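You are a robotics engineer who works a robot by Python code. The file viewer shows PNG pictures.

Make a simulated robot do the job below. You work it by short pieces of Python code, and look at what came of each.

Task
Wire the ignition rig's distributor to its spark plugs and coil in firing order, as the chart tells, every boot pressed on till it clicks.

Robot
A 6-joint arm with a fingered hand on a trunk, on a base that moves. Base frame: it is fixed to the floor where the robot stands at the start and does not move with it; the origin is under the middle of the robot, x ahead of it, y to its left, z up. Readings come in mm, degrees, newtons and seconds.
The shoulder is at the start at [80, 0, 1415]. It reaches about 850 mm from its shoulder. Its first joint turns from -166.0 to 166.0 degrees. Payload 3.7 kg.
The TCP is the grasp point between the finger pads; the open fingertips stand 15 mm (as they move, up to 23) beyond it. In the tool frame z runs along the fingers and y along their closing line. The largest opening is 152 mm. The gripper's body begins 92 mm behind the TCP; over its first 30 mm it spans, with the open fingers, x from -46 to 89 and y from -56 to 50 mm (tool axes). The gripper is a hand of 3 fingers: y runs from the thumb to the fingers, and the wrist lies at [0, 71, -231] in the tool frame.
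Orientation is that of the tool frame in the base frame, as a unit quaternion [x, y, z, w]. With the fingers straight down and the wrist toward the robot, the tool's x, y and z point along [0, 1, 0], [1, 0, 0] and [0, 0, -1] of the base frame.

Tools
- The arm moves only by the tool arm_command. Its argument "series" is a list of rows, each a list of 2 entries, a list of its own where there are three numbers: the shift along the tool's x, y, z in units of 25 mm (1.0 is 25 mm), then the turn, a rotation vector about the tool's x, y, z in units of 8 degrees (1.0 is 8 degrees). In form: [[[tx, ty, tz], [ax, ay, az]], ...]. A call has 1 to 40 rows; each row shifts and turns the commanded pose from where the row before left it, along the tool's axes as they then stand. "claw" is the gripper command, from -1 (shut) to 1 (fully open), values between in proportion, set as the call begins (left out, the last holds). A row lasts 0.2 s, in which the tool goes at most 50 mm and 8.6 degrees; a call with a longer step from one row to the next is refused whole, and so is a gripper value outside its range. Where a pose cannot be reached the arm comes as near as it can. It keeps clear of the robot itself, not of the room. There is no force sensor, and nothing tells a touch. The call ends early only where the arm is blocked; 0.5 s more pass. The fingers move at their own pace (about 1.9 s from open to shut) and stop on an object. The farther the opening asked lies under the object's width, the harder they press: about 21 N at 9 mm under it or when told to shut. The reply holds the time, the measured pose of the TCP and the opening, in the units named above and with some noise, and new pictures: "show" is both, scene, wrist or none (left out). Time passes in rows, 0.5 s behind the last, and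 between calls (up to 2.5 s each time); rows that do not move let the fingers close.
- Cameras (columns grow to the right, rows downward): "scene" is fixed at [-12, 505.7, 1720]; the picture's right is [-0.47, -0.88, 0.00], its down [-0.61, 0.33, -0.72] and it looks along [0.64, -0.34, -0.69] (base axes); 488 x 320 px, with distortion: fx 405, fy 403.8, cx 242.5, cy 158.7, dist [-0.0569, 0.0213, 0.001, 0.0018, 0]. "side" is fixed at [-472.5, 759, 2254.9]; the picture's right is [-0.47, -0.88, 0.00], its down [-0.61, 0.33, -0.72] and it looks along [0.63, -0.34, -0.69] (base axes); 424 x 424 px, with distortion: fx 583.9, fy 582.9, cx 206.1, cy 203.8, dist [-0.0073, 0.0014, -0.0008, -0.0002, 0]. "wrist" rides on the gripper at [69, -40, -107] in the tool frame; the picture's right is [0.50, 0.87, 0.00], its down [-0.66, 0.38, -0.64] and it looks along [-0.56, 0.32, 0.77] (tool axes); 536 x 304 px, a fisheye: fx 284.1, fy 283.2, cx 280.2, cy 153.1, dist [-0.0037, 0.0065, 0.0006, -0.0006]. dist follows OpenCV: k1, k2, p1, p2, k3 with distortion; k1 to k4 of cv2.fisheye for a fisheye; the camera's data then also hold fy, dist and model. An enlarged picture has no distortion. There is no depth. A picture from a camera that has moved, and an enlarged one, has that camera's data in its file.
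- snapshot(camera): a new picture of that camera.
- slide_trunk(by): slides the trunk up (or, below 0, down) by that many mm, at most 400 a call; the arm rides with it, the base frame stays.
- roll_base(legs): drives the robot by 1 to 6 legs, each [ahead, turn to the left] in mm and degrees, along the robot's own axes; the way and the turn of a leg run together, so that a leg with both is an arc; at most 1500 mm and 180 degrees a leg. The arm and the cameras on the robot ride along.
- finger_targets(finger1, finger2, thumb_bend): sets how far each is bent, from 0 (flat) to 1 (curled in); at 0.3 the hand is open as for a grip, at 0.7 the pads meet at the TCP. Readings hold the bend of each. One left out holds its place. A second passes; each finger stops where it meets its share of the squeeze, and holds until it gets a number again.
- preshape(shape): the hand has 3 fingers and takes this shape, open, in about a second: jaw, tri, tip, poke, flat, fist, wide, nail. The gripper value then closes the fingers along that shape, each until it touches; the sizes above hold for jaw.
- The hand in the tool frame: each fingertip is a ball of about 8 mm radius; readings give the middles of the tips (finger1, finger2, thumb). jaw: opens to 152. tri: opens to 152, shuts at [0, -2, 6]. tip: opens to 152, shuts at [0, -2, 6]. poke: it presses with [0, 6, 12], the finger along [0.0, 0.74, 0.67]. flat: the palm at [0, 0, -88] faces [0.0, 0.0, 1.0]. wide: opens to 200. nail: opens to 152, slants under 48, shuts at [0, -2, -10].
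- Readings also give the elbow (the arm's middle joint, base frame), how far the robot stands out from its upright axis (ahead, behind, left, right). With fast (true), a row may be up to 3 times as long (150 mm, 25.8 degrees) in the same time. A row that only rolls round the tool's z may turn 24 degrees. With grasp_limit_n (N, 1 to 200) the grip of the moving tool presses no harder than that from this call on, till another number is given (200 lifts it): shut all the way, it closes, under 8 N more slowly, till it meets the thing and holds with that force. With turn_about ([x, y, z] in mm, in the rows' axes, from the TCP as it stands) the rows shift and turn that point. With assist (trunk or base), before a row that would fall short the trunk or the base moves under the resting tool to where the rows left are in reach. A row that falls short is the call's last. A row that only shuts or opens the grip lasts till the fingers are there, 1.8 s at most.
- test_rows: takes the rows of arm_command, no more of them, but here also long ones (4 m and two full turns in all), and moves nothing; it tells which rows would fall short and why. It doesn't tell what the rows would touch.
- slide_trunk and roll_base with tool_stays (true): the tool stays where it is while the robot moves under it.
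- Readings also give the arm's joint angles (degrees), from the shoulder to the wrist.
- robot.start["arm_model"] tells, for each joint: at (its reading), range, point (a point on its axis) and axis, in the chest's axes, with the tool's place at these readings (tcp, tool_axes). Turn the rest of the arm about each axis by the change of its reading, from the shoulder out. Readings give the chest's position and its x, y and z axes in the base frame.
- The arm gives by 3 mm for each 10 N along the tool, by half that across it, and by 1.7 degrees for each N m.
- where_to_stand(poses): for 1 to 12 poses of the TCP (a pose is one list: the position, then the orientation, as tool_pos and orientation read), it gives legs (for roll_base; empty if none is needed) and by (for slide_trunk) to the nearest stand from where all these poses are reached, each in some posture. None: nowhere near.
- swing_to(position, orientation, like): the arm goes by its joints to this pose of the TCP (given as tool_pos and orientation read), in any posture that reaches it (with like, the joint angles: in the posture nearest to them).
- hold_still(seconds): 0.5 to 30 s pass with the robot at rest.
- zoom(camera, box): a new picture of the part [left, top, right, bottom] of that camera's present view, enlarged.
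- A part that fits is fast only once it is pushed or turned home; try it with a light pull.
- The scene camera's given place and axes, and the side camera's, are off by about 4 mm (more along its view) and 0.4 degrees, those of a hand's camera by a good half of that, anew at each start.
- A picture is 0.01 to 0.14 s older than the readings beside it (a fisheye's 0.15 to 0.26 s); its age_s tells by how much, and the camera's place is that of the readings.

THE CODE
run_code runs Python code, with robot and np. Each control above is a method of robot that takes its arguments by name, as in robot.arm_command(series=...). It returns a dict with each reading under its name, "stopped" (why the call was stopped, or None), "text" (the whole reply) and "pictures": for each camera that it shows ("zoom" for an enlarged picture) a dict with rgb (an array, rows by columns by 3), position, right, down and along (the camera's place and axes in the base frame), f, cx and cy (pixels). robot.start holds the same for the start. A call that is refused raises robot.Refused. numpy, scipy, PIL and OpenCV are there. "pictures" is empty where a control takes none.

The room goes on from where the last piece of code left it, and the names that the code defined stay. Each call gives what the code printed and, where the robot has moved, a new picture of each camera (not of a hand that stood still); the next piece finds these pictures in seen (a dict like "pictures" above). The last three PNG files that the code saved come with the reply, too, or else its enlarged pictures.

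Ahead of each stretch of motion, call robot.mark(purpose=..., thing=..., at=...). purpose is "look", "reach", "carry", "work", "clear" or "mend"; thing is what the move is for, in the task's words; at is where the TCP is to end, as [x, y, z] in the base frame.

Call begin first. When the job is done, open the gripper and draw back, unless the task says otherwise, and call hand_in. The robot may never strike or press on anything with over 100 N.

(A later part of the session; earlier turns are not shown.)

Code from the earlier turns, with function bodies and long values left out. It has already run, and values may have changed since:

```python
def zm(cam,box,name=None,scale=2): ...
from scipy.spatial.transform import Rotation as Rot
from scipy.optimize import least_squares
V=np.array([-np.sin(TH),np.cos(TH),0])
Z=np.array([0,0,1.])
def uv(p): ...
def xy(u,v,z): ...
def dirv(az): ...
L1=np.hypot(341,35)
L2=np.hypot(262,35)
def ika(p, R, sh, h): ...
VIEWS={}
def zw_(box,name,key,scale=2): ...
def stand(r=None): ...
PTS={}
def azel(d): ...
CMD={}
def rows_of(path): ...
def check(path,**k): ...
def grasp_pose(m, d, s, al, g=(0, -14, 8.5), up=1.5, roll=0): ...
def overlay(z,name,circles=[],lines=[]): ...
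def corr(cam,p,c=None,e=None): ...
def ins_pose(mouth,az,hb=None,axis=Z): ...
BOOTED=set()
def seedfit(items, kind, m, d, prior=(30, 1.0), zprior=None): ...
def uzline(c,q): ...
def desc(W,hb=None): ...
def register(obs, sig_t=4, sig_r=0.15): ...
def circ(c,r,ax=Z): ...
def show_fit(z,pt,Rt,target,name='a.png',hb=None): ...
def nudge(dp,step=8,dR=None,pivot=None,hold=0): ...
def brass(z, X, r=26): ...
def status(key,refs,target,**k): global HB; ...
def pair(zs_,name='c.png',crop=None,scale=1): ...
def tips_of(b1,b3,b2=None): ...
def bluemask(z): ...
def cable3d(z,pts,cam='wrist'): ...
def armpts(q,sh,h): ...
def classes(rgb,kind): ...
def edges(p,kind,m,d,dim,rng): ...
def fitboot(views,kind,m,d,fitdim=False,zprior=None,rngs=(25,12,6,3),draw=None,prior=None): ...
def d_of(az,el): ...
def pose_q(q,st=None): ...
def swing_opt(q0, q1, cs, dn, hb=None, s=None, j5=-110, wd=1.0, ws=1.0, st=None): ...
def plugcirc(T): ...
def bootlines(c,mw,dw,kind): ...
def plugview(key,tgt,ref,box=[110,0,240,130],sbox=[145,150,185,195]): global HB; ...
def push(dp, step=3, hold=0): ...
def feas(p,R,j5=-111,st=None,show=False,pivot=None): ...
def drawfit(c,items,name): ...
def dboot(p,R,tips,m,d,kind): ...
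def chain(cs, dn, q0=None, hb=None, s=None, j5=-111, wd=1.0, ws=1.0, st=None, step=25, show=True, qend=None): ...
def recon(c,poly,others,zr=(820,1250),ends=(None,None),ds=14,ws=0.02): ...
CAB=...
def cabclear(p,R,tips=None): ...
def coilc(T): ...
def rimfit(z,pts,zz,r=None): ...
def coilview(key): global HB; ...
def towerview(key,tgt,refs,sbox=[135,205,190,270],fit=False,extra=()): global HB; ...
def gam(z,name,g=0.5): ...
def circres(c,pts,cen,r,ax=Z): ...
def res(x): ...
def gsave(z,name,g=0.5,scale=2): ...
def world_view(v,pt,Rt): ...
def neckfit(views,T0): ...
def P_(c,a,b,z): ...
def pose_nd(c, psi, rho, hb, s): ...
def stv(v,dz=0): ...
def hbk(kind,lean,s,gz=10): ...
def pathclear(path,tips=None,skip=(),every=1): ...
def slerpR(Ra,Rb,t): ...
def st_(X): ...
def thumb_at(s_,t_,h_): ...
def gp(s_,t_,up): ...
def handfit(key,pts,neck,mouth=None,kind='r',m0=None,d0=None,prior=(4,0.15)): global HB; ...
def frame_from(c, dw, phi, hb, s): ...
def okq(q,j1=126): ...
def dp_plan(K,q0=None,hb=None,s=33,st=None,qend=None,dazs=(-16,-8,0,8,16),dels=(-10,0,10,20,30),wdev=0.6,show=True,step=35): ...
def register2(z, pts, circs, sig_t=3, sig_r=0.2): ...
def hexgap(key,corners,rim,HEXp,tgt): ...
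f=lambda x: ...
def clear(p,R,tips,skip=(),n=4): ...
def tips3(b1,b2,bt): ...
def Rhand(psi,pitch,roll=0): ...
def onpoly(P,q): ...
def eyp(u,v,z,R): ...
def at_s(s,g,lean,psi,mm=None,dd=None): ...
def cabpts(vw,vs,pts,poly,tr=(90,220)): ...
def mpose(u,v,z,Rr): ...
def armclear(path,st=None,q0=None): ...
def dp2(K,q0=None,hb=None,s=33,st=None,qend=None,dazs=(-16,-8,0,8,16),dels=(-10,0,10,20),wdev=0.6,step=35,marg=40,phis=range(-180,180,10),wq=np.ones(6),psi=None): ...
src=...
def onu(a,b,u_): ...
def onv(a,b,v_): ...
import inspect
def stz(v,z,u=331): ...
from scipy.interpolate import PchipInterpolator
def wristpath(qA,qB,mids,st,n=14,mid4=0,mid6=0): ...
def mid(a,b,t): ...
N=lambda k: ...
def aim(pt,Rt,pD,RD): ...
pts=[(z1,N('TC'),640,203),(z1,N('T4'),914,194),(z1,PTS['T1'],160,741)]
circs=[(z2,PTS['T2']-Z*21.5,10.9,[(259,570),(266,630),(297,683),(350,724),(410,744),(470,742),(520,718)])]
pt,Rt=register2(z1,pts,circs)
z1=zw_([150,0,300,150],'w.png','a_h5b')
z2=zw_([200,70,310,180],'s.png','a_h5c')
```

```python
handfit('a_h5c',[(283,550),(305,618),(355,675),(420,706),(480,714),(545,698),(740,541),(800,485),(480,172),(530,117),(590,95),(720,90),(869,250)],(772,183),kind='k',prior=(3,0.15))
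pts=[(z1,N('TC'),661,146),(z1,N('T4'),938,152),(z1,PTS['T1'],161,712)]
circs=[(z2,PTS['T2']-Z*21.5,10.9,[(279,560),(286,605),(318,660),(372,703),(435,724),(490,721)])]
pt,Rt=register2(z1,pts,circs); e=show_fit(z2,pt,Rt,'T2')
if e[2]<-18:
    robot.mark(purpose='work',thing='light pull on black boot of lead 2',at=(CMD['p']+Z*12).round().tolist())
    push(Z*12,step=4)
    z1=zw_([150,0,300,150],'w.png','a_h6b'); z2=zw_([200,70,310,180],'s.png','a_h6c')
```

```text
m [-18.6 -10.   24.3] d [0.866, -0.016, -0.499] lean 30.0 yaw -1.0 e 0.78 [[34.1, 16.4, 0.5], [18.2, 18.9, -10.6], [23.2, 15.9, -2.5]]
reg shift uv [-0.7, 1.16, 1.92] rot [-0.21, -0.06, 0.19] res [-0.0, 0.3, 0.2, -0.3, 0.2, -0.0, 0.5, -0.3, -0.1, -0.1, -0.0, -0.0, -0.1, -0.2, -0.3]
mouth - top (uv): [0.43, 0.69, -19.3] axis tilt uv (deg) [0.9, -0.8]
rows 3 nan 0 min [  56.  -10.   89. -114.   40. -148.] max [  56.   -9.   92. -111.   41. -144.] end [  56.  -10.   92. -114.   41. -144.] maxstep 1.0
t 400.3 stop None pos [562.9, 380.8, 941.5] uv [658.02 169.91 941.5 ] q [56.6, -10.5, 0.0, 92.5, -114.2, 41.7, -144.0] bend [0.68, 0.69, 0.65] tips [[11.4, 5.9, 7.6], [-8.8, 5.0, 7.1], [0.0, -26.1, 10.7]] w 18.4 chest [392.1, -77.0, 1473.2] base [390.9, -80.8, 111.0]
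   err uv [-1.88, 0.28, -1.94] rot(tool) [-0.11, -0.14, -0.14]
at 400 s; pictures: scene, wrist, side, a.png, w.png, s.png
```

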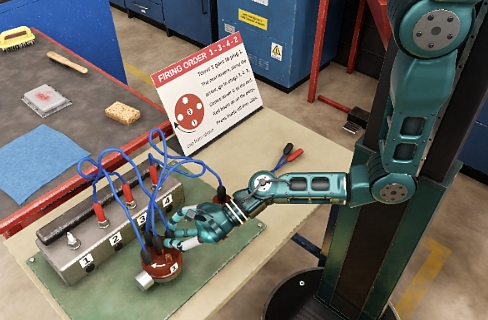

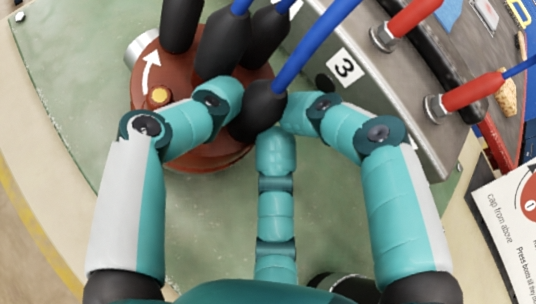

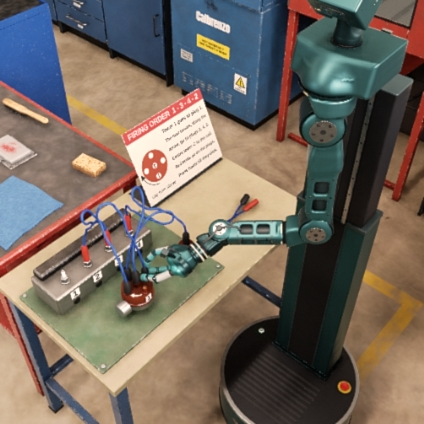

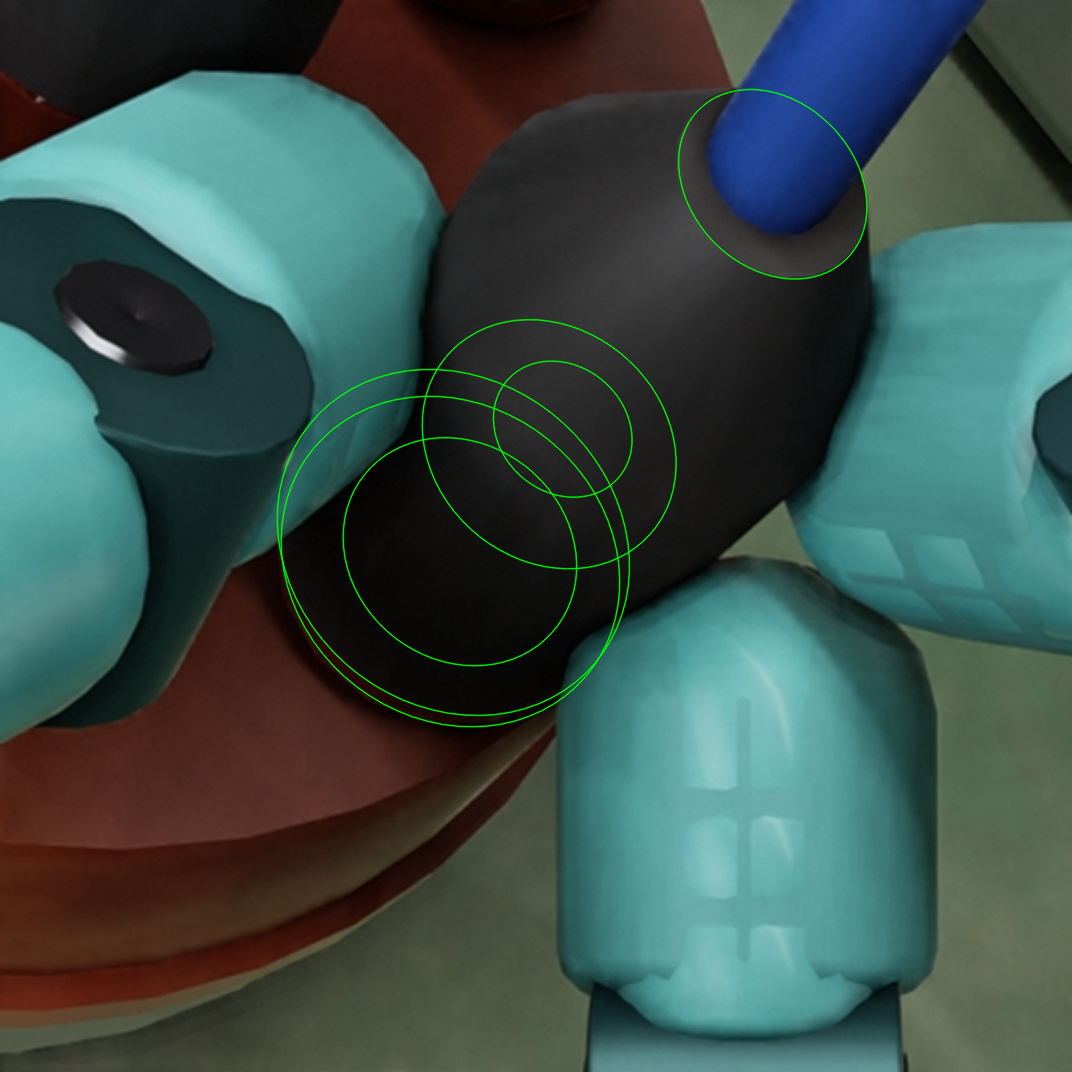

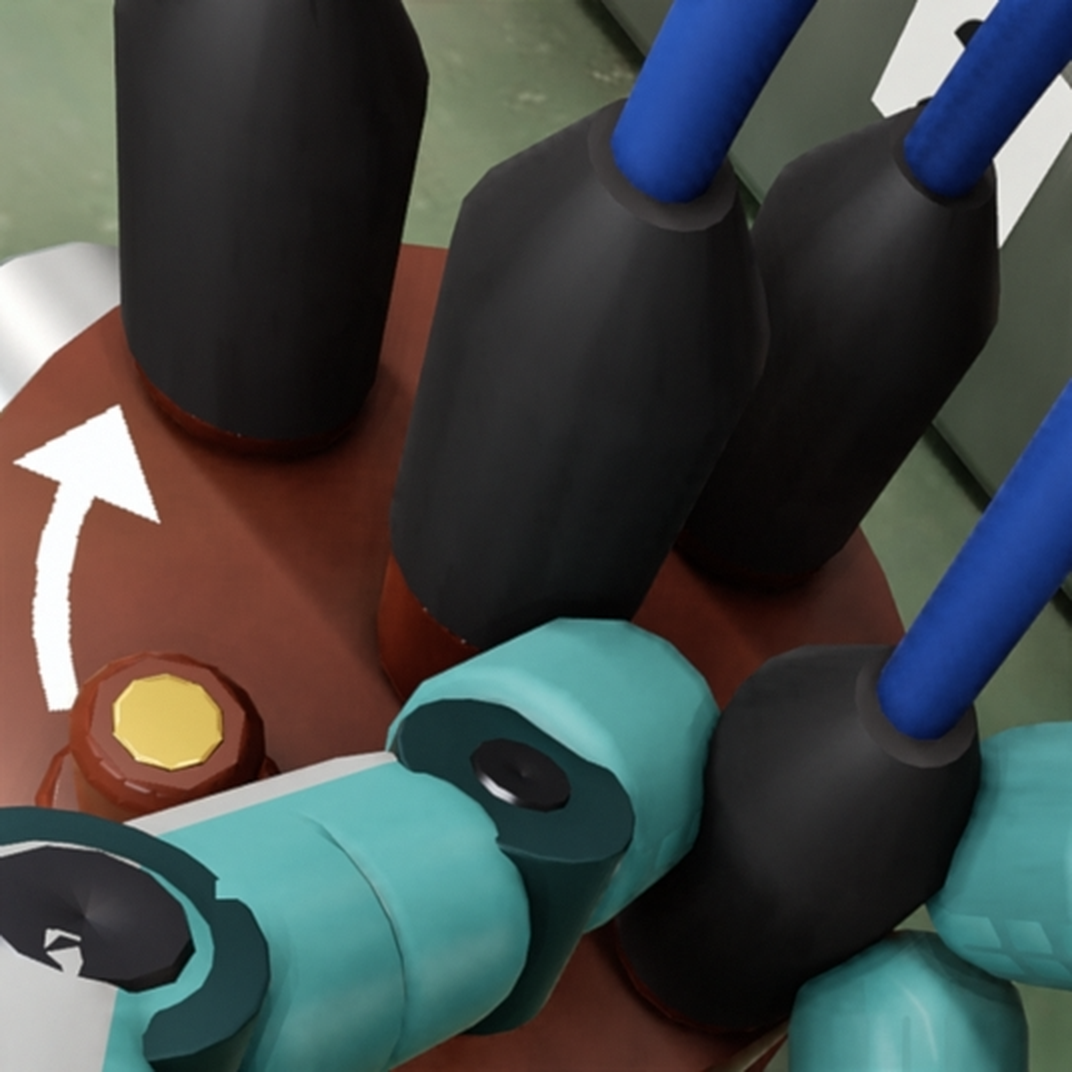

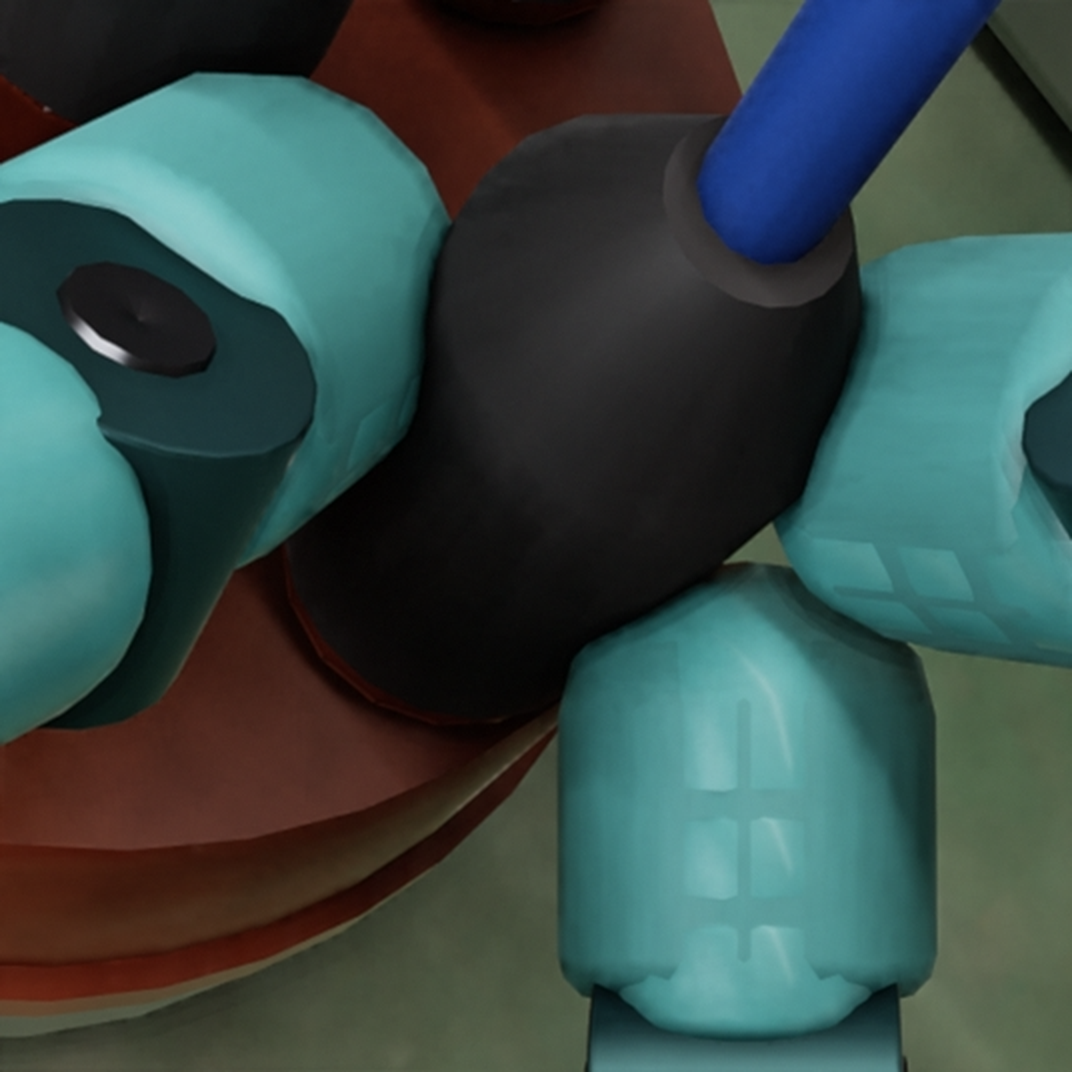

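```python
BOOTED.add('T2')
cs,cd,cw=corr('scene',VIEWS['c_s']),corr('side',VIEWS['c_d']),corr('wrist',VIEWS['c_w'])
red=[(cs,[(612,203),(640,175),(697,129),(712,131),(725,152),(720,162),(655,215),(628,227)],(613,219),None),
     (cd,[(636,272),(650,247),(700,211),(690,290),(740,255),(660,301)],(641,292),None),
     (cw,[(625,468),(650,451),(720,430),(795,407),(815,420),(818,440),(800,468),(720,496),(650,517),(630,514)],(624,494),None)]
mr,dr,e=seedfit(red,'r',xy(675,-378,828),V); print(uv(mr),uv(dr),azel(dr),e)
blk=[(cs,[(582,150),(595,122),(613,95),(630,90),(650,102),(654,118),(640,145),(622,170),(603,176)],(592,171),None),
     (cd,[(599,180),(620,145),(648,103),(668,99),(695,110),(707,135),(680,180),(655,217),(628,226)],(612,217),None),
     (cw,[(590,388),(605,362),(645,330),(685,300),(710,299),(729,325),(722,352),(680,390),(645,422),(620,427)],(615,403),None)]
mk,dk,e=seedfit(blk,'k',xy(720,-375,830),dirv(107)); print(uv(mk),uv(dk),azel(dk),e)
drawfit(cw,[('r',mr,dr),('k',mk,dk)],'a.png'); drawfit(cs,[('r',mr,dr),('k',mk,dk)],'s.png')
m1,d1,e=seedfit(red[:2],'r',mr,dr,zprior=(828,0.5,0.05)); print(uv(m1),azel(d1),e)
m1,d1,e=seedfit(red[2:],'r',mr,dr,zprior=(828,0.5,0.05)); print(uv(m1),azel(d1),e)
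```

```text
[ 668.3  -355.73  839.02] [ 0.1   0.99 -0.07] (84.4, -4.3) 0.97
[ 711.04 -353.5   836.48] [-0.24  0.97  0.02] (104.0, 1.0) 1.02
[ 674.69 -364.07  830.69] (85.1, -4.7) 0.67
[ 670.51 -372.36  831.27] (83.3, -5.7) 0.63
at 400 s; pictures: a.png, s.png
```

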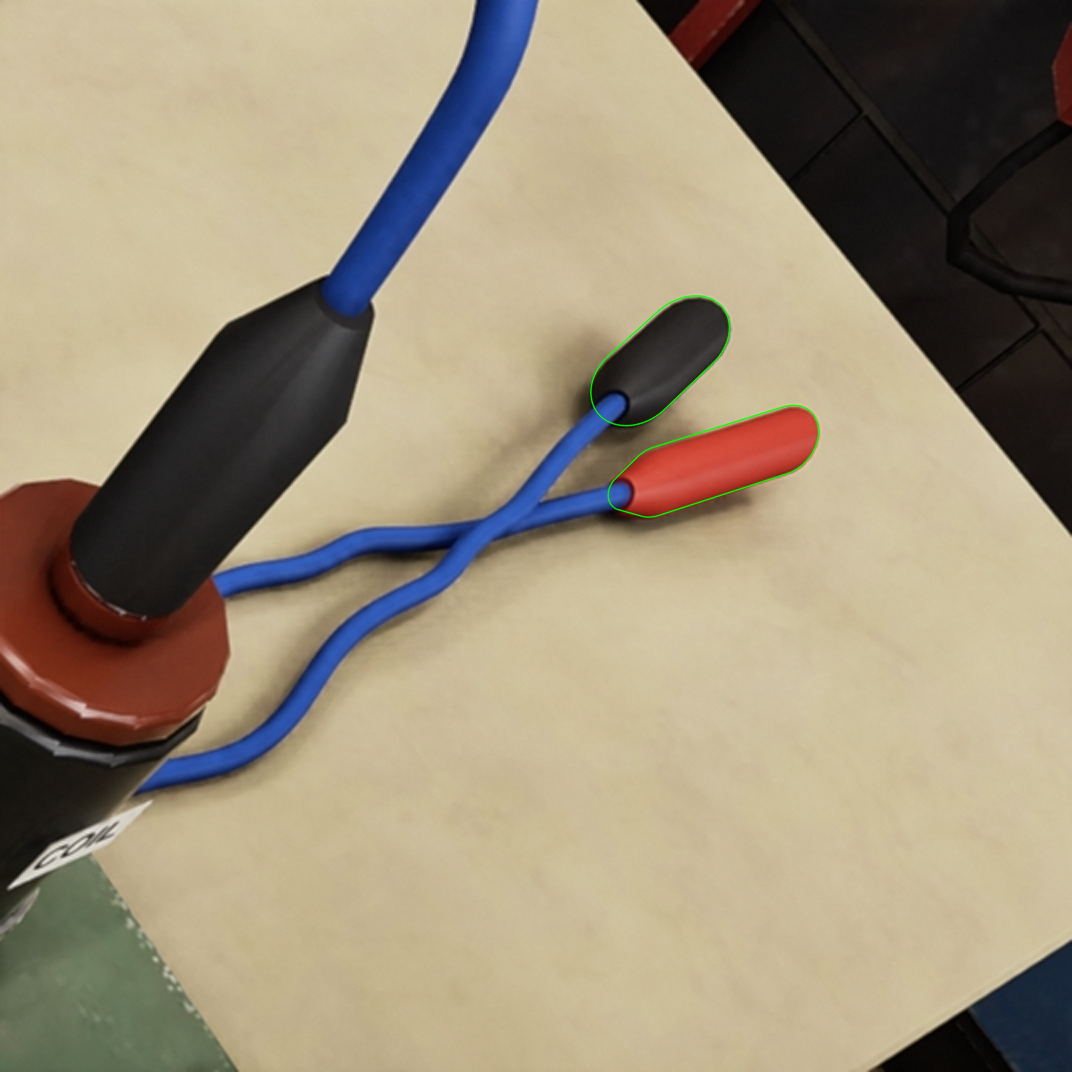

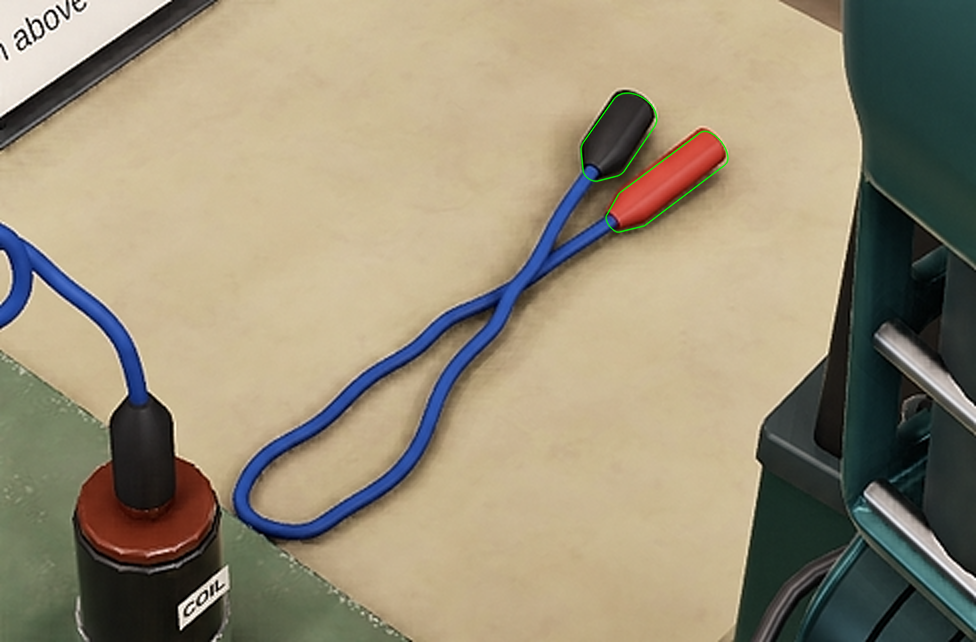

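```python
mr=xy(673,-366,832.5); dr=d_of(84.5,-4.7); mk=xy(716,-362,830); dk=d_of(104,0)
st=stand(); tips=tips3(0.688,0.688,0.55)
print('normal')
for al in (10,20,30):
  for roll in (-25,-15,0,15):
    p,R=grasp_pose(mr,dr,33,al,(0,-14,10),0,roll)
    print(al,roll,[q.round().astype(int).tolist() for q in ika(p,R,*st)],clear(p,R,tips,n=2),round(float(np.min(dboot(p,R,tips,mk,dk,'k'))),1),uv(R[:,2]).round(2))
print('mirror')
Fz=np.diag([-1.,-1,1])
def grasp_m(m,d,s,al,g=(0,-14,10),up=0,roll=0):
    p,R=grasp_pose(m,d,s,al,g,up,roll); R2=R@Fz; return m+d*s+Z*up-R2@np.array(g,float),R2
for al in (10,20,30,40):
    p,R=grasp_m(mr,dr,33,al)
    print(al,[q.round().astype(int).tolist() for q in ika(p,R,*st)],clear(p,R,tips,n=2),round(float(np.min(dboot(p,R,tips,mk,dk,'k'))),1))
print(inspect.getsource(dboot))
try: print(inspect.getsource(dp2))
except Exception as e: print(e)
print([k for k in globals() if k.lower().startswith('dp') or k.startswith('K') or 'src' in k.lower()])
```

```text
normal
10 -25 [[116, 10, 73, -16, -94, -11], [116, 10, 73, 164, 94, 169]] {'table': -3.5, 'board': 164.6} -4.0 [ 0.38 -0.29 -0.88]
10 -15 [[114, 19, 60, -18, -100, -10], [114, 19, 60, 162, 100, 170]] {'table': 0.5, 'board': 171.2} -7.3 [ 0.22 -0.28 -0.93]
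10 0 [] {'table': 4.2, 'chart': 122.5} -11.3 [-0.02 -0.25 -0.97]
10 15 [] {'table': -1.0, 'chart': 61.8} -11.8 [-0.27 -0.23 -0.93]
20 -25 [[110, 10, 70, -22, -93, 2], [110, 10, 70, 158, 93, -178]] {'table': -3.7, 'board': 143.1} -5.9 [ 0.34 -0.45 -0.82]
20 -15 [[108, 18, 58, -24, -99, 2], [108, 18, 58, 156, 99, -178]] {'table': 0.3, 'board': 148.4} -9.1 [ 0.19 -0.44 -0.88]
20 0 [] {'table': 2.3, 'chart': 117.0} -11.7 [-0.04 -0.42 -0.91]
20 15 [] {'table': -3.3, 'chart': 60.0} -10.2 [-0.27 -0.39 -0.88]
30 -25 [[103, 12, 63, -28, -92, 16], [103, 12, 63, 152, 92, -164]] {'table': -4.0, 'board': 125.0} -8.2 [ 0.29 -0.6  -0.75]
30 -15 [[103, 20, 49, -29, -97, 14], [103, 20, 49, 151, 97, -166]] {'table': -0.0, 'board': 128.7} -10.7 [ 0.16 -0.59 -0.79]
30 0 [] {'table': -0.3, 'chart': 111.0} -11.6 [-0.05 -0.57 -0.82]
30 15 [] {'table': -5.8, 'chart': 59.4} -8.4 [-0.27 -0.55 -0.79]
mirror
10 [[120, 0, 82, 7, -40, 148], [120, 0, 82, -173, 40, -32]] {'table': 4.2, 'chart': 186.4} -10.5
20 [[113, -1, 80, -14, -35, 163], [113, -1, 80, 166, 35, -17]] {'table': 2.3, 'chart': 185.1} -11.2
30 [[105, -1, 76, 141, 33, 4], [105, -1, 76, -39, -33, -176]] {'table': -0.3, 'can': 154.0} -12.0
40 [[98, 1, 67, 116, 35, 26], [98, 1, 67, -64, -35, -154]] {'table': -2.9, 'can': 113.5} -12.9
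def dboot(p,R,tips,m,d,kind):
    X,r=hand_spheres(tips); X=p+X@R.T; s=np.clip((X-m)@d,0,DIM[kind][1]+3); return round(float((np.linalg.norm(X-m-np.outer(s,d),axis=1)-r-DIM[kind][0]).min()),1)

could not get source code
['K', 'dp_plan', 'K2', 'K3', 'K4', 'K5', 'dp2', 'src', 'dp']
at 400 s; pictures: none, as the robot has not moved
```

```python
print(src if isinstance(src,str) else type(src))
for n in ['K','K2','K3','K4','K5']:
    k=globals()[n]
    try:
        print(n,len(k))
        for it in k: print('   ',[uv(x).round().tolist() if isinstance(x,np.ndarray) and x.shape==(3,) and np.linalg.norm(x)>5 else (azel(x) if isinstance(x,np.ndarray) and x.shape==(3,) else x) for x in it])
    except Exception as e: print(n,e)
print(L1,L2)
```

```text
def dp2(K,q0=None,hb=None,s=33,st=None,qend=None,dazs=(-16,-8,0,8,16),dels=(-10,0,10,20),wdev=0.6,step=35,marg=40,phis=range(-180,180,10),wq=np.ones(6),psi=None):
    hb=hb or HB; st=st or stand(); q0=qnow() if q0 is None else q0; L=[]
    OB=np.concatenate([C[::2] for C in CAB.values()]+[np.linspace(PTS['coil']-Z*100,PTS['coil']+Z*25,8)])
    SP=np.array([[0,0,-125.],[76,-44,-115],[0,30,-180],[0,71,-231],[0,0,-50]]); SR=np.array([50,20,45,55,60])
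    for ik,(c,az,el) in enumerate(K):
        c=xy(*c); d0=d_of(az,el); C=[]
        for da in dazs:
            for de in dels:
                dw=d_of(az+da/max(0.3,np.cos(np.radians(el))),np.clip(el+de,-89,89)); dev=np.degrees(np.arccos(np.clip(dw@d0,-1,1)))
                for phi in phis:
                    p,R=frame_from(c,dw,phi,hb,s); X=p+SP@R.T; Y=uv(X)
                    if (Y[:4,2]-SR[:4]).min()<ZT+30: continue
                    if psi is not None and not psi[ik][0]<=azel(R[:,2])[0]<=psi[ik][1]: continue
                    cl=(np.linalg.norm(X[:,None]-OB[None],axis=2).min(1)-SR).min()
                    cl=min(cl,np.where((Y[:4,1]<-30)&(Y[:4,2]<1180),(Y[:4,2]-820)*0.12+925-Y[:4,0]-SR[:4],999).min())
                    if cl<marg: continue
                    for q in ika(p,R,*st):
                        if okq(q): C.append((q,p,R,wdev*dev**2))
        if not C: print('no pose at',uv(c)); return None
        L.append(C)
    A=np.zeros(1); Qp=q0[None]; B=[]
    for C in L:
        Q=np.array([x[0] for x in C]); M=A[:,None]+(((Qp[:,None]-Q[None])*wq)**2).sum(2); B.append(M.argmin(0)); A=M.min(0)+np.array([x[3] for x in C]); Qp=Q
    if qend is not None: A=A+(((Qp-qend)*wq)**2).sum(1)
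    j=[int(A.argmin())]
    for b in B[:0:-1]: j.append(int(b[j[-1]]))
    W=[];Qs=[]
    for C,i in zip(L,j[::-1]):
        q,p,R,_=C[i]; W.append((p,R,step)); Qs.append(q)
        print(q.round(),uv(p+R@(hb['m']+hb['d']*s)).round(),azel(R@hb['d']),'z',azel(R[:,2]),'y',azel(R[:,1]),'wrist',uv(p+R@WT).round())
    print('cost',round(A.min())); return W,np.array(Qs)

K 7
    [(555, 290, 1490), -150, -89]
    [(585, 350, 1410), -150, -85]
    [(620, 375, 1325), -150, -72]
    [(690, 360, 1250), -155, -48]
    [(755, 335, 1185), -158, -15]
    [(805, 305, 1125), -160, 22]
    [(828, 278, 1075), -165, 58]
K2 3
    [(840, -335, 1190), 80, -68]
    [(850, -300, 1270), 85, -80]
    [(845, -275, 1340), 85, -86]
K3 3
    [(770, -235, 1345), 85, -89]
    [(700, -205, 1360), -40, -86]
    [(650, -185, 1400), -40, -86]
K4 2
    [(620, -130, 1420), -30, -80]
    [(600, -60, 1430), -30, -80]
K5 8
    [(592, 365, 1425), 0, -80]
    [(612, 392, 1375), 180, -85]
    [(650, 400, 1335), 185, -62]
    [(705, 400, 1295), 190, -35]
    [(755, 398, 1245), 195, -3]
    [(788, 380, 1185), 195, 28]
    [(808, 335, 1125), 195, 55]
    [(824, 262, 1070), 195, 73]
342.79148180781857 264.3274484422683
at 400 s; pictures: none, as the robot has not moved
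```

```python
zs=zm('scene',[65,115,245,275],'s.png'); zd=zm('side',[70,175,200,305],'d.png')
overlay(corr('scene',zs),'a.png',[],[CAB[k] for k in 'ebd'])
```

```text
at 400 s; pictures: s.png, d.png, a.png
```

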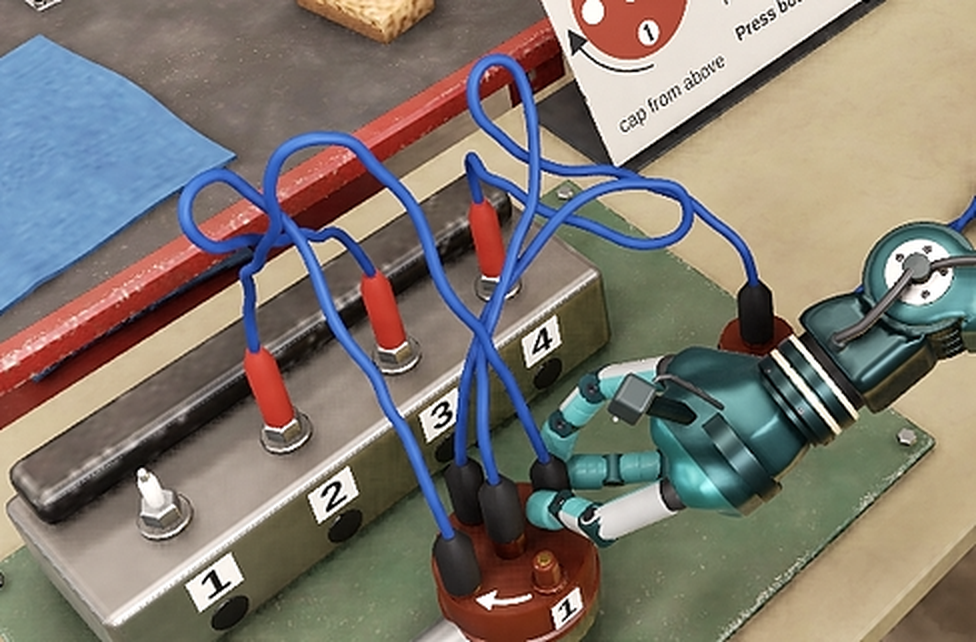

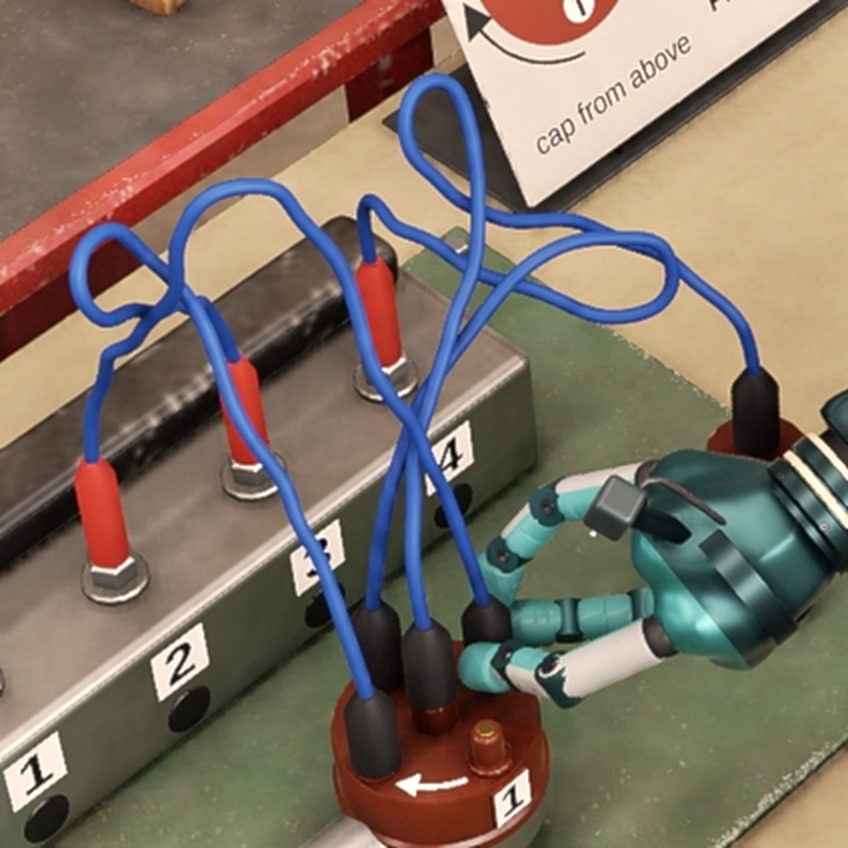

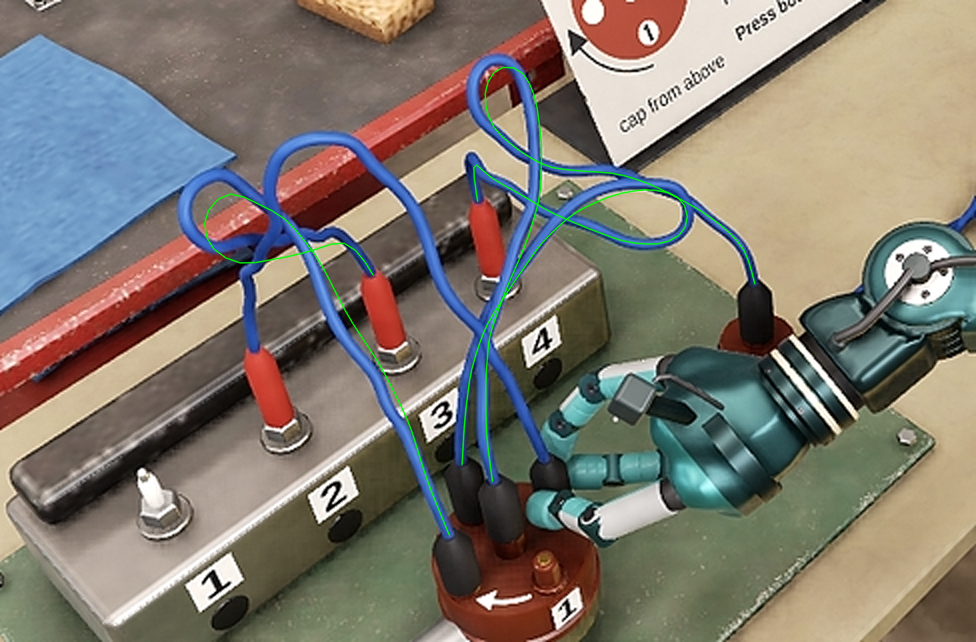

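```python
csA=corr('scene',zs); cdA=corr('side',zd)
polyA=[(548,458),(530,420),(505,375),(480,330),(450,295),(432,260),(415,215),(385,180),(355,147),(325,138),(295,145),(275,170),(272,200),(275,230),(262,255),(247,275),(250,315),(253,348)]
Ya=recon(csA,polyA,[(cdA,1.0)],zr=(950,1260),ends=(962,991),ws=0.03); print(uv(Ya)[::3].round().tolist())
VIEWS['a_fin_s']=zs; VIEWS['a_fin_d']=zd
CAB['a']=Ya
tipsR=tips3(0.688,0.688,0.59); p,R=CMD['p']-Z*2,CMD['R']
print(clear(pt,Rt,tipsR,skip=('T2',)), [ (b,clear(pt,Rt,tips3(0.688,0.688,b),skip=('T2',),n=2),tips3(0.688,0.688,b)[2]) for b in (0.62,0.60,0.58,0.55)])
```

```text
length 477
[[662.0, 183.0, 962.0], [674.0, 182.0, 986.0], [686.0, 183.0, 1010.0], [697.0, 184.0, 1034.0], [707.0, 188.0, 1058.0], [716.0, 192.0, 1082.0], [718.0, 195.0, 1112.0], [720.0, 199.0, 1141.0], [732.0, 203.0, 1159.0], [753.0, 204.0, 1166.0], [767.0, 217.0, 1170.0], [765.0, 237.0, 1169.0], [767.0, 247.0, 1146.0], [783.0, 250.0, 1108.0], [814.0, 256.0, 1062.0], [828.0, 259.0, 1020.0]]
{'TC': 6.3, 'T1': 9.3, 'cap': 11.0, 'T4': 34.4} [(0.62, {'TC': 9.0, 'cap': 11.0}, [0, -24.159999999999997, 6]), (0.6, {'TC': 7.2, 'T1': 10.3}, [0, -27.9, 6]), (0.58, {'TC': 5.6, 'T1': 8.3}, [0, -31.640000000000008, 6]), (0.55, {'TC': 4.2, 'T1': 5.0}, [0, -37.24999999999999, 6])]
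at 400 s; pictures: none, as the robot has not moved
```

```python
def wpath(qA,qB,mids,st,n=16,bump=(0,0,0),prof=None):
    pA,RA=pose_q(qA,st); pB,RB=pose_q(qB,st); M=np.array([pA]+mids+[pB])
    f=PchipInterpolator(np.linspace(0,1,len(M)),M); out=[];Q=[]; q=qA.copy()
    for t in np.linspace(0,1,n+1):
        tt=t if prof is None else np.interp(t,np.linspace(0,1,len(prof)),prof)
        w=qA[3:]+(qB[3:]-qA[3:])*tt+np.array(bump)*np.sin(np.pi*t)
        s=least_squares(lambda x:pose_q(np.r_[x,w],st)[0]-f(t),q[:3]); q=np.r_[s.x,w]; Q.append(q); out.append(pose_q(q,st))
    return out,np.array(Q)
st=stand(); tipsR=tips3(0.688,0.688,0.57)
p0,R0c=CMD['p'],CMD['R']
pa=p0-Z*2+R0c[:,1]*2.5-R0c[:,2]*3; pb=pa-R0c[:,2]*35-V*4
qA=[q for q in ika(pb,R0c,*st) if q[4]>0][0]
pG,RG=grasp_pose(mr,dr,33,20,(0,-14,10),0,-14); hd=dirv(84.5)
pP=pG-hd*30+Z*45; qP=[q for q in ika(pP,RG,*st) if q[4]<0][0]; print(qA.round(),qP.round(),uv(pb).round(),uv(pP).round())
for t in np.linspace(0,1,11):
    q=qA+(qP-qA)*t; p,R=pose_q(q,st); print(q.round(),uv(p).round(),[round(x) for x in azel(R[:,2])],clear(p,R,tipsR,n=2),min(cabclear(p,R,tipsR).values()))
print()
out,Q=wpath(qA,qP,[xy(585,95,1010),xy(565,-20,1020),xy(585,-170,985),xy(635,-305,925)],st,n=20)
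for (p,R),q in zip(out,Q): print(q.round(),uv(p).round(),[round(x) for x in azel(R[:,2])],clear(p,R,tipsR,n=2),min(cabclear(p,R,tipsR).values()))
```

```text
[  58.  -17.  102. -116.   44. -141.] [ 112.   18.   69.  -27. -107.   -7.] [633. 146. 961.] [ 685. -360.  887.]
[  58.  -17.  102. -116.   44. -141.] [633. 146. 961.] [32, -31] {'T2': 23.9, 'T1': 34.5} 29
[  63.  -14.   98. -107.   29. -128.] [702. 103. 967.] [19, -34] {'can': 27.1, 'coil': 33.1} 9
[  69.  -10.   95.  -98.   13. -115.] [756.  50. 967.] [10, -40] {'coil': 9.1, 'can': 26.4} -24
[  74.   -7.   92.  -89.   -2. -101.] [794.  -9. 962.] [6, -44] {'coil': 37.7, 'chart': 44.0} -4
[ 80.  -3.  88. -80. -17. -88.] [820. -70. 954.] [5, -46] {'chart': 44.0, 'coil': 74.5} 56
[ 85.   0.  85. -71. -32. -74.] [ 833. -132.  944.] [2, -46] {'chart': 67.2, 'coil': 86.6} 75
[ 91.   4.  82. -62. -47. -61.] [ 833. -195.  933.] [-3, -46] {'chart': 76.4, 'table': 90.8} 95
[ 96.   7.  78. -54. -62. -47.] [ 818. -256.  919.] [-13, -46] {'table': 79.5, 'chart': 87.2} 124
[101.  11.  75. -45. -77. -34.] [ 786. -307.  904.] [-26, -48] {'table': 65.5, 'chart': 116.0} 159
[107.  14.  72. -36. -92. -21.] [ 740. -343.  891.] [-44, -54] {'table': 49.8, 'chart': 163.4} 198
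[ 112.   18.   69.  -27. -107.   -7.] [ 685. -360.  887.] [-68, -62] {'table': 46.4, 'chart': 182.5} 236

[  58.  -17.  102. -116.   44. -141.] [633. 146. 961.] [32, -31] {'T2': 23.9, 'T1': 34.5} 29
[  55.  -21.  106. -112.   36. -135.] [618. 139. 977.] [30, -32] {'T2': 43.1, 'chart': 44.0} 45
[  53.  -25.  111. -107.   29. -128.] [605. 128. 992.] [30, -33] {'chart': 44.0, 'T2': 64.1} 52
[  51.  -28.  115. -103.   21. -121.] [ 593.  113. 1003.] [30, -36] {'chart': 44.0, 'coil': 72.5} 57
[  50.  -32.  118.  -98.   13. -115.] [ 585.   95. 1010.] [30, -38] {'chart': 44.0, 'coil': 65.9} 64
[  50.  -35.  121.  -94.    6. -108.] [ 579.   72. 1014.] [30, -41] {'chart': 44.0, 'coil': 61.9} 65
[  51.  -39.  124.  -89.   -2. -101.] [ 573.   44. 1017.] [30, -44] {'chart': 49.0, 'coil': 61.5} 62
[ 53. -42. 127. -85.  -9. -94.] [ 569.   12. 1019.] [29, -46] {'chart': 49.0, 'coil': 68.6} 68
[ 56. -45. 129. -80. -17. -88.] [ 565.  -20. 1020.] [28, -48] {'chart': 49.0, 'coil': 73.9} 74
[ 61. -46. 130. -76. -24. -81.] [ 565.  -55. 1017.] [25, -48] {'chart': 87.0, 'coil': 93.1} 95
[ 68. -46. 130. -71. -32. -74.] [ 569.  -93. 1008.] [19, -48] {'chart': 87.4, 'coil': 112.1} 118
[ 76. -44. 128. -67. -39. -68.] [ 577. -133.  997.] [12, -48] {'coil': 131.9, 'can': 134.2} 138
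[ 84. -41. 126. -62. -47. -61.] [ 585. -170.  985.] [4, -46] {'table': 143.1, 'can': 156.5} 164
[ 91. -36. 122. -58. -55. -54.] [ 595. -207.  972.] [-5, -44] {'table': 130.0, 'board': 179.9} 194
[ 97. -30. 118. -54. -62. -47.] [ 607. -246.  955.] [-14, -43] {'table': 115.0, 'board': 188.4} 220
[103. -23. 112. -49. -70. -41.] [ 621. -280.  939.] [-22, -43] {'table': 100.2, 'board': 198.2} 203
[106. -16. 106. -45. -77. -34.] [ 635. -305.  925.] [-29, -44] {'table': 85.5, 'coil': 193.3} 193
[108.  -9. 101. -40. -85. -27.] [ 648. -324.  914.] [-36, -46] {'table': 71.5, 'coil': 193.6} 190
[110.  -2.  94. -36. -92. -21.] [ 661. -340.  903.] [-43, -49] {'table': 59.8, 'board': 191.1} 197
[ 111.    6.   84.  -31. -100.  -14.] [ 673. -353.  894.] [-52, -54] {'table': 50.9, 'board': 191.7} 213
[ 112.   18.   69.  -27. -107.   -7.] [ 685. -360.  887.] [-68, -62] {'table': 46.4, 'chart': 182.5} 236
at 400 s; pictures: none, as the robot has not moved
```

```python
hbr=hbk('r',20,33,10)
pG,RG=grasp_pose(mr,dr,33,20,(0,-14,10),0,-14); qG=[q for q in ika(pG,RG,*st) if q[4]<0][0]; print(qG.round(), RG.T@dr)
KL=[((680,-322,880),85,-12),((680,-300,960),85,-33),((675,-262,1060),85,-53),((660,-215,1170),85,-70),((630,-165,1280),85,-82),((590,-115,1390),85,-87),((560,-75,1485),85,-89)]
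res=dp2(KL,q0=qG,hb=hbr,st=st)
stL=stz(246,1473)
for psi in (-85,-70,-55,-40):
    p,R=ins_pose(PTS['P1']-Z*31,psi,hbr); p2,R2=ins_pose(PTS['P1']+Z*20,psi,hbr)
    print(psi,[[q.round().astype(int).tolist() for q in ika(p,R,*stz(246,z_)) if q[4]<0] for z_ in (1473,1430,1390)],clear(p,R,tipsR,skip=('P1',),n=2),cabclear(p,R,tipsR))
```

```text
[108.  19.  56. -24. -99.   2.] [ 0.94 -0.02 -0.34]
[  97.    7.   76.  -39. -100.    5.] [ 680. -322.  880.] (93.2, -22.0) z (-60.4, -43.7) y (10.9, 18.5) wrist [ 673. -155. 1073.]
[  88.   -3.   97.  -49. -104.    6.] [ 680. -300.  960.] (94.5, -33.0) z (-52.7, -29.8) y (22.0, 24.8) wrist [ 625. -105. 1115.]
[  72.  -11.  108.  -69. -105.   10.] [ 675. -262. 1060.] (98.3, -53.0) z (-44.0, -9.2) y (42.1, 22.8) wrist [ 562.  -45. 1131.]
[  57.  -16.  121.  -90. -108.   -2.] [ 660. -215. 1170.] (108.4, -70.0) z (-34.3, 4.3) y (56.7, 12.7) wrist [ 507.  -11. 1171.]
[  42.  -17.  133. -110. -110.  -15.] [ 630. -165. 1280.] (85.0, -82.0) z (-27.5, 17.1) y (64.8, 7.5) wrist [ 462.   17. 1220.]
[  29.   -2.  139. -134. -108.  -34.] [ 590. -115. 1390.] (31.7, -77.0) z (-33.2, 26.0) y (62.3, 11.2) wrist [ 448.   77. 1301.]
[  21.   18.  142. -146.  -97.  -45.] [ 560.  -75. 1485.] (31.7, -69.0) z (-37.1, 29.2) y (63.4, 18.1) wrist [ 428.  124. 1394.]
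cost 7193
-85 [[], [], []] {'P1hex': 16.6, 'block': 21.9} {'e': 158, 'b': 176, 'd': 137, 'a': 77}
-70 [[], [[52, 32, 39, -82, -64, -153]], [[52, 28, 56, -76, -67, -166]]] {'P1hex': 16.6, 'block': 22.8} {'e': 153, 'b': 170, 'd': 130, 'a': 72}
-55 [[[53, 20, 49, -87, -49, -153]], [[53, 16, 65, -77, -51, -169]], [[53, 15, 77, -70, -53, 180]]] {'P1hex': 16.6, 'block': 23.3} {'e': 148, 'b': 164, 'd': 120, 'a': 66}
-40 [[[58, 8, 67, -85, -31, -164]], [[58, 6, 80, -68, -33, 177]], [[58, 5, 90, -57, -37, 163]]] {'P1hex': 16.6, 'block': 23.4} {'e': 140, 'b': 154, 'd': 110, 'a': 60}
at 400 s; pictures: none, as the robot has not moved
```

```python
qHang=res[1][-1]
KF=[((585,350,1420),-150,-85),((625,385,1330),-155,-72),((692,392,1255),-162,-48),((755,385,1188),-168,-15),((805,370,1128),-172,22),((828,355,1075),-175,58)]
for psiE,zz in ((-62,1473),(-70,1430)):
    pE,RE=ins_pose(PTS['P1']+Z*25,psiE,hbr); qE=[q for q in ika(pE,RE,*stz(246,zz)) if q[4]<0][0]
    if qE[5]>0: qE[5]-=360
    print('end',qE.round())
    r2=dp2(KF,q0=qHang,hb=hbr,st=stL,qend=qE,marg=30)
```

```text
end [  52.   22.   60.  -77.  -58. -166.]
[  19.   13.  131. -141. -103.  -55.] [ 585.  350. 1420.] (-176.7, -89.0) z (-26.5, 19.1) y (63.3, -0.5) wrist [ 420.  527. 1340.]
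[  20.   11.  122. -130. -108.  -70.] [ 625.  385. 1330.] (-155.0, -62.0) z (-21.1, 1.1) y (68.5, -21.1) wrist [ 429.  545. 1295.]
[  30.   17.  105. -117. -110.  -80.] [ 692.  392. 1255.] (-162.0, -38.0) z (-30.3, -15.4) y (71.7, -37.1) wrist [ 513.  573. 1268.]
[  40.   23.   86. -108. -102.  -97.] [ 755.  385. 1188.] (-159.7, -5.0) z (-44.6, -26.0) y (101.7, -59.6) wrist [ 592.  579. 1220.]
[  46.   25.   71.  -99.  -85. -119.] [ 805.  370. 1128.] (-154.7, 32.0) z (-57.0, -27.0) y (170.8, -52.8) wrist [ 638.  558. 1170.]
[  50.   23.   63.  -92.  -68. -146.] [ 828.  355. 1075.] (-159.9, 68.0) z (-62.1, -18.5) y (-159.9, -22.0) wrist [ 648.  530. 1119.]
cost 5922
end [  52.   27.   61.  -74.  -68. -171.]
[  19.   13.  131. -141. -103.  -55.] [ 585.  350. 1420.] (-176.7, -89.0) z (-26.5, 19.1) y (63.3, -0.5) wrist [ 420.  527. 1340.]
[  20.   11.  122. -130. -108.  -70.] [ 625.  385. 1330.] (-155.0, -62.0) z (-21.1, 1.1) y (68.5, -21.1) wrist [ 429.  545. 1295.]
[  30.   17.  105. -117. -110.  -80.] [ 692.  392. 1255.] (-162.0, -38.0) z (-30.3, -15.4) y (71.7, -37.1) wrist [ 513.  573. 1268.]
[  40.   23.   86. -108. -102.  -97.] [ 755.  385. 1188.] (-159.7, -5.0) z (-44.6, -26.0) y (101.7, -59.6) wrist [ 592.  579. 1220.]
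[  47.   26.   74.  -95.  -90. -112.] [ 805.  370. 1128.] (-154.7, 22.0) z (-54.9, -34.3) y (148.3, -53.4) wrist [ 648.  559. 1196.]
[  51.   29.   62.  -83.  -77. -139.] [ 828.  355. 1075.] (-144.8, 58.0) z (-69.7, -32.6) y (-179.0, -27.3) wrist [ 683.  544. 1166.]
cost 6058
at 400 s; pictures: none, as the robot has not moved
```

```python
for lean in (15,20,25,30):
    hb_=hbk('r',lean,33,10); o=[]
    for psi in (-70,-62,-55):
        o.append([[q.round().astype(int).tolist()[2:] for q in ika(*ins_pose(PTS['P1']+Z*dz,psi,hb_),*stz(246,1473)) if q[4]<0] for dz in (-38,14)])
    print(lean,o)
pP=pG-hd*32+Z*45; qP=[q for q in ika(pP,RG,*st) if q[4]<0][0]
out,Q=wpath(qA,qP,[xy(592,90,1008),xy(590,-30,1010),xy(640,-165,980),xy(685,-300,930)],st,n=20)
for (p,R),q in zip(out,Q): print(q.round(),uv(p).round(),[round(x) for x in azel(R[:,2])],clear(p,R,tipsR,n=2),min(cabclear(p,R,tipsR).values()))
pth=[(p0,R0c),(pa,R0c),((pa*0.6+pb*0.4),R0c)]+out
print([round(np.degrees(Rot.from_matrix(pth[i][1].T@pth[i+1][1]).magnitude()),1) for i in range(len(pth)-1)],[round(np.linalg.norm(pth[i][0]-pth[i+1][0])) for i in range(len(pth)-1)])
print(armclear(pth))
```

```text
15 [[[], [[21, -90, -66, -142]]], [[], [[48, -87, -59, -157]]], [[[32, -100, -53, -139]], [[59, -86, -52, -163]]]]
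20 [[[], [[40, -81, -65, -154]]], [[[27, -92, -56, -139]], [[56, -79, -58, -163]]], [[[46, -89, -49, -150]], [[66, -77, -51, -169]]]]
25 [[[], [[50, -74, -64, -160]]], [[[43, -82, -53, -150]], [[63, -71, -57, -169]]], [[[55, -79, -47, -158]], [[72, -68, -51, -176]]]]
30 [[[[36, -77, -58, -147]], [[58, -67, -63, -165]]], [[[52, -73, -52, -158]], [[69, -64, -57, -174]]], [[[62, -69, -46, -166]], [[77, -59, -51, 179]]]]
[  58.  -17.  102. -116.   44. -141.] [633. 146. 961.] [32, -31] {'T2': 23.9, 'T1': 34.5} 29
[  55.  -21.  106. -112.   36. -135.] [619. 138. 978.] [30, -32] {'T2': 42.4, 'chart': 44.0} 44
[  53.  -25.  111. -107.   29. -128.] [608. 125. 993.] [29, -33] {'chart': 44.0, 'T2': 62.5} 48
[  52.  -28.  114. -103.   21. -121.] [ 600.  109. 1003.] [28, -36] {'chart': 44.0, 'coil': 66.7} 52
[  51.  -31.  117.  -98.   14. -115.] [ 592.   90. 1008.] [28, -38] {'chart': 44.0, 'coil': 58.1} 60
[  51.  -34.  120.  -94.    6. -108.] [ 587.   66. 1009.] [28, -42] {'chart': 44.0, 'coil': 51.1} 54
[  54.  -37.  122.  -89.   -2. -101.] [ 586.   36. 1009.] [27, -44] {'coil': 46.8, 'chart': 49.0} 51
[ 57. -40. 124. -85.  -9. -95.] [ 587.    2. 1010.] [25, -46] {'chart': 49.0, 'coil': 49.8} 47
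[ 61. -41. 126. -80. -17. -88.] [ 590.  -30. 1010.] [23, -47] {'chart': 49.0, 'coil': 59.5} 58
[ 66. -41. 126. -76. -24. -81.] [ 597.  -62. 1007.] [20, -47] {'coil': 73.0, 'can': 85.1} 78
[ 72. -39. 125. -71. -32. -74.] [ 611.  -96. 1000.] [15, -46] {'coil': 87.4, 'chart': 87.4} 92
[ 78. -36. 122. -67. -39. -68.] [ 626. -131.  990.] [10, -45] {'coil': 109.8, 'can': 113.9} 112
[ 84. -32. 120. -63. -47. -61.] [ 640. -165.  980.] [4, -43] {'table': 136.7, 'can': 140.0} 139
[ 90. -27. 116. -58. -54. -54.] [ 653. -201.  969.] [-4, -42] {'table': 126.3, 'can': 172.4} 173
[ 95. -21. 112. -54. -62. -48.] [ 668. -239.  956.] [-11, -41] {'table': 114.9, 'coil': 183.0} 184
[100. -15. 106. -49. -70. -41.] [ 679. -273.  943.] [-19, -41] {'table': 103.7, 'coil': 176.2} 175
[103. -10. 101. -45. -77. -34.] [ 685. -300.  930.] [-26, -43] {'table': 90.3, 'coil': 178.3} 174
[106.  -4.  97. -40. -85. -27.] [ 686. -320.  919.] [-33, -45] {'table': 76.2, 'coil': 186.6} 180
[108.   1.  91. -36. -92. -21.] [ 687. -338.  908.] [-42, -49] {'table': 63.8, 'board': 193.5} 192
[ 111.    8.   82.  -31. -100.  -14.] [ 686. -352.  897.] [-52, -54] {'table': 53.4, 'board': 193.7} 212
[ 113.   18.   68.  -27. -107.   -7.] [ 685. -362.  887.] [-68, -62] {'table': 46.4, 'chart': 182.7} 238
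[np.float64(0.0), np.float64(0.0), np.float64(0.0), np.float64(11.1), np.float64(11.8), np.float64(12.4), np.float64(12.9), np.float64(13.7), np.float64(14.9), np.float64(15.9), np.float64(16.4), np.float64(17.1), np.float64(18.0), np.float64(18.0), np.float64(17.5), np.float64(17.3), np.float64(17.0), np.float64(16.0), np.float64(14.6), np.float64(13.7), np.float64(13.4), np.float64(13.2), np.float64(14.2)] [4, 15, 22, 23, 22, 21, 21, 25, 30, 33, 33, 33, 37, 39, 38, 40, 42, 39, 30, 23, 21, 18, 14]
[('coil', (75, 0)), ('b', (95, 0)), ('e', (97, 0)), ('table', (185, 1))]
at 400 s; pictures: none, as the robot has not moved
```

```python
def resamp(path,ang=8.0,step=30):
    c=np.r_[0,np.cumsum([max(np.degrees(Rot.from_matrix(a[1].T@b[1]).magnitude())/ang,np.linalg.norm(a[0]-b[0])/step) for a,b in zip(path[:-1],path[1:])])]
    n=int(np.ceil(c[-1])); o=[]
    for t in np.linspace(0,c[-1],n+1):
        i=min(np.searchsorted(c,t,side='right')-1,len(path)-2); o.append(mid(path[i],path[i+1],min(1,(t-c[i])/max(1e-9,c[i+1]-c[i]))))
    return o
pG,RG=grasp_pose(mr,dr,33,21,(0,-14,10),0,-12); print([q.round() for q in ika(pG,RG,*st)][0],clear(pG,RG,tips3(.688,.688,.555),n=1))
pP=pG-hd*32+Z*42; qP=[q for q in ika(pP,RG,*st) if q[4]<0][0]; print(qP.round())
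out,Q=wpath(qA,qP,[xy(592,90,1008),xy(592,-30,1010),xy(645,-165,980),xy(688,-300,930)],st,n=100)
sw=resamp(out,8.35,35); print(len(sw))
pth=[(p0,R0c),(pa,R0c),((pa*0.6+pb*0.4),R0c)]+sw
rows=rows_of(pth); print(len(rows),max(np.linalg.norm(r_[1])*8 for r_ in rows))
J=check(pth)
print(robot.test_rows(series=rows[:40])['text'][:400])
```

```text
[ 107.   21.   52.  -25. -100.    3.] {'table': 1.7}
[ 112.   20.   64.  -28. -107.   -6.]
37
39 8.329474300861433
rows 39 nan 0 min [  51.  -41.   64. -116. -107. -145.] max [112.  20. 126. -28.  44.  -6.] end [ 112.   20.   64.  -28. -107.   -6.] maxstep 20.0
every row is in reach
fingertips at the last pose, as now bent (base frame): [[774.0, -104.0, 876.0], [776.0, -121.0, 884.0], [746.0, -122.0, 870.0]]
at 400 s; pictures: scene, wrist, side
```

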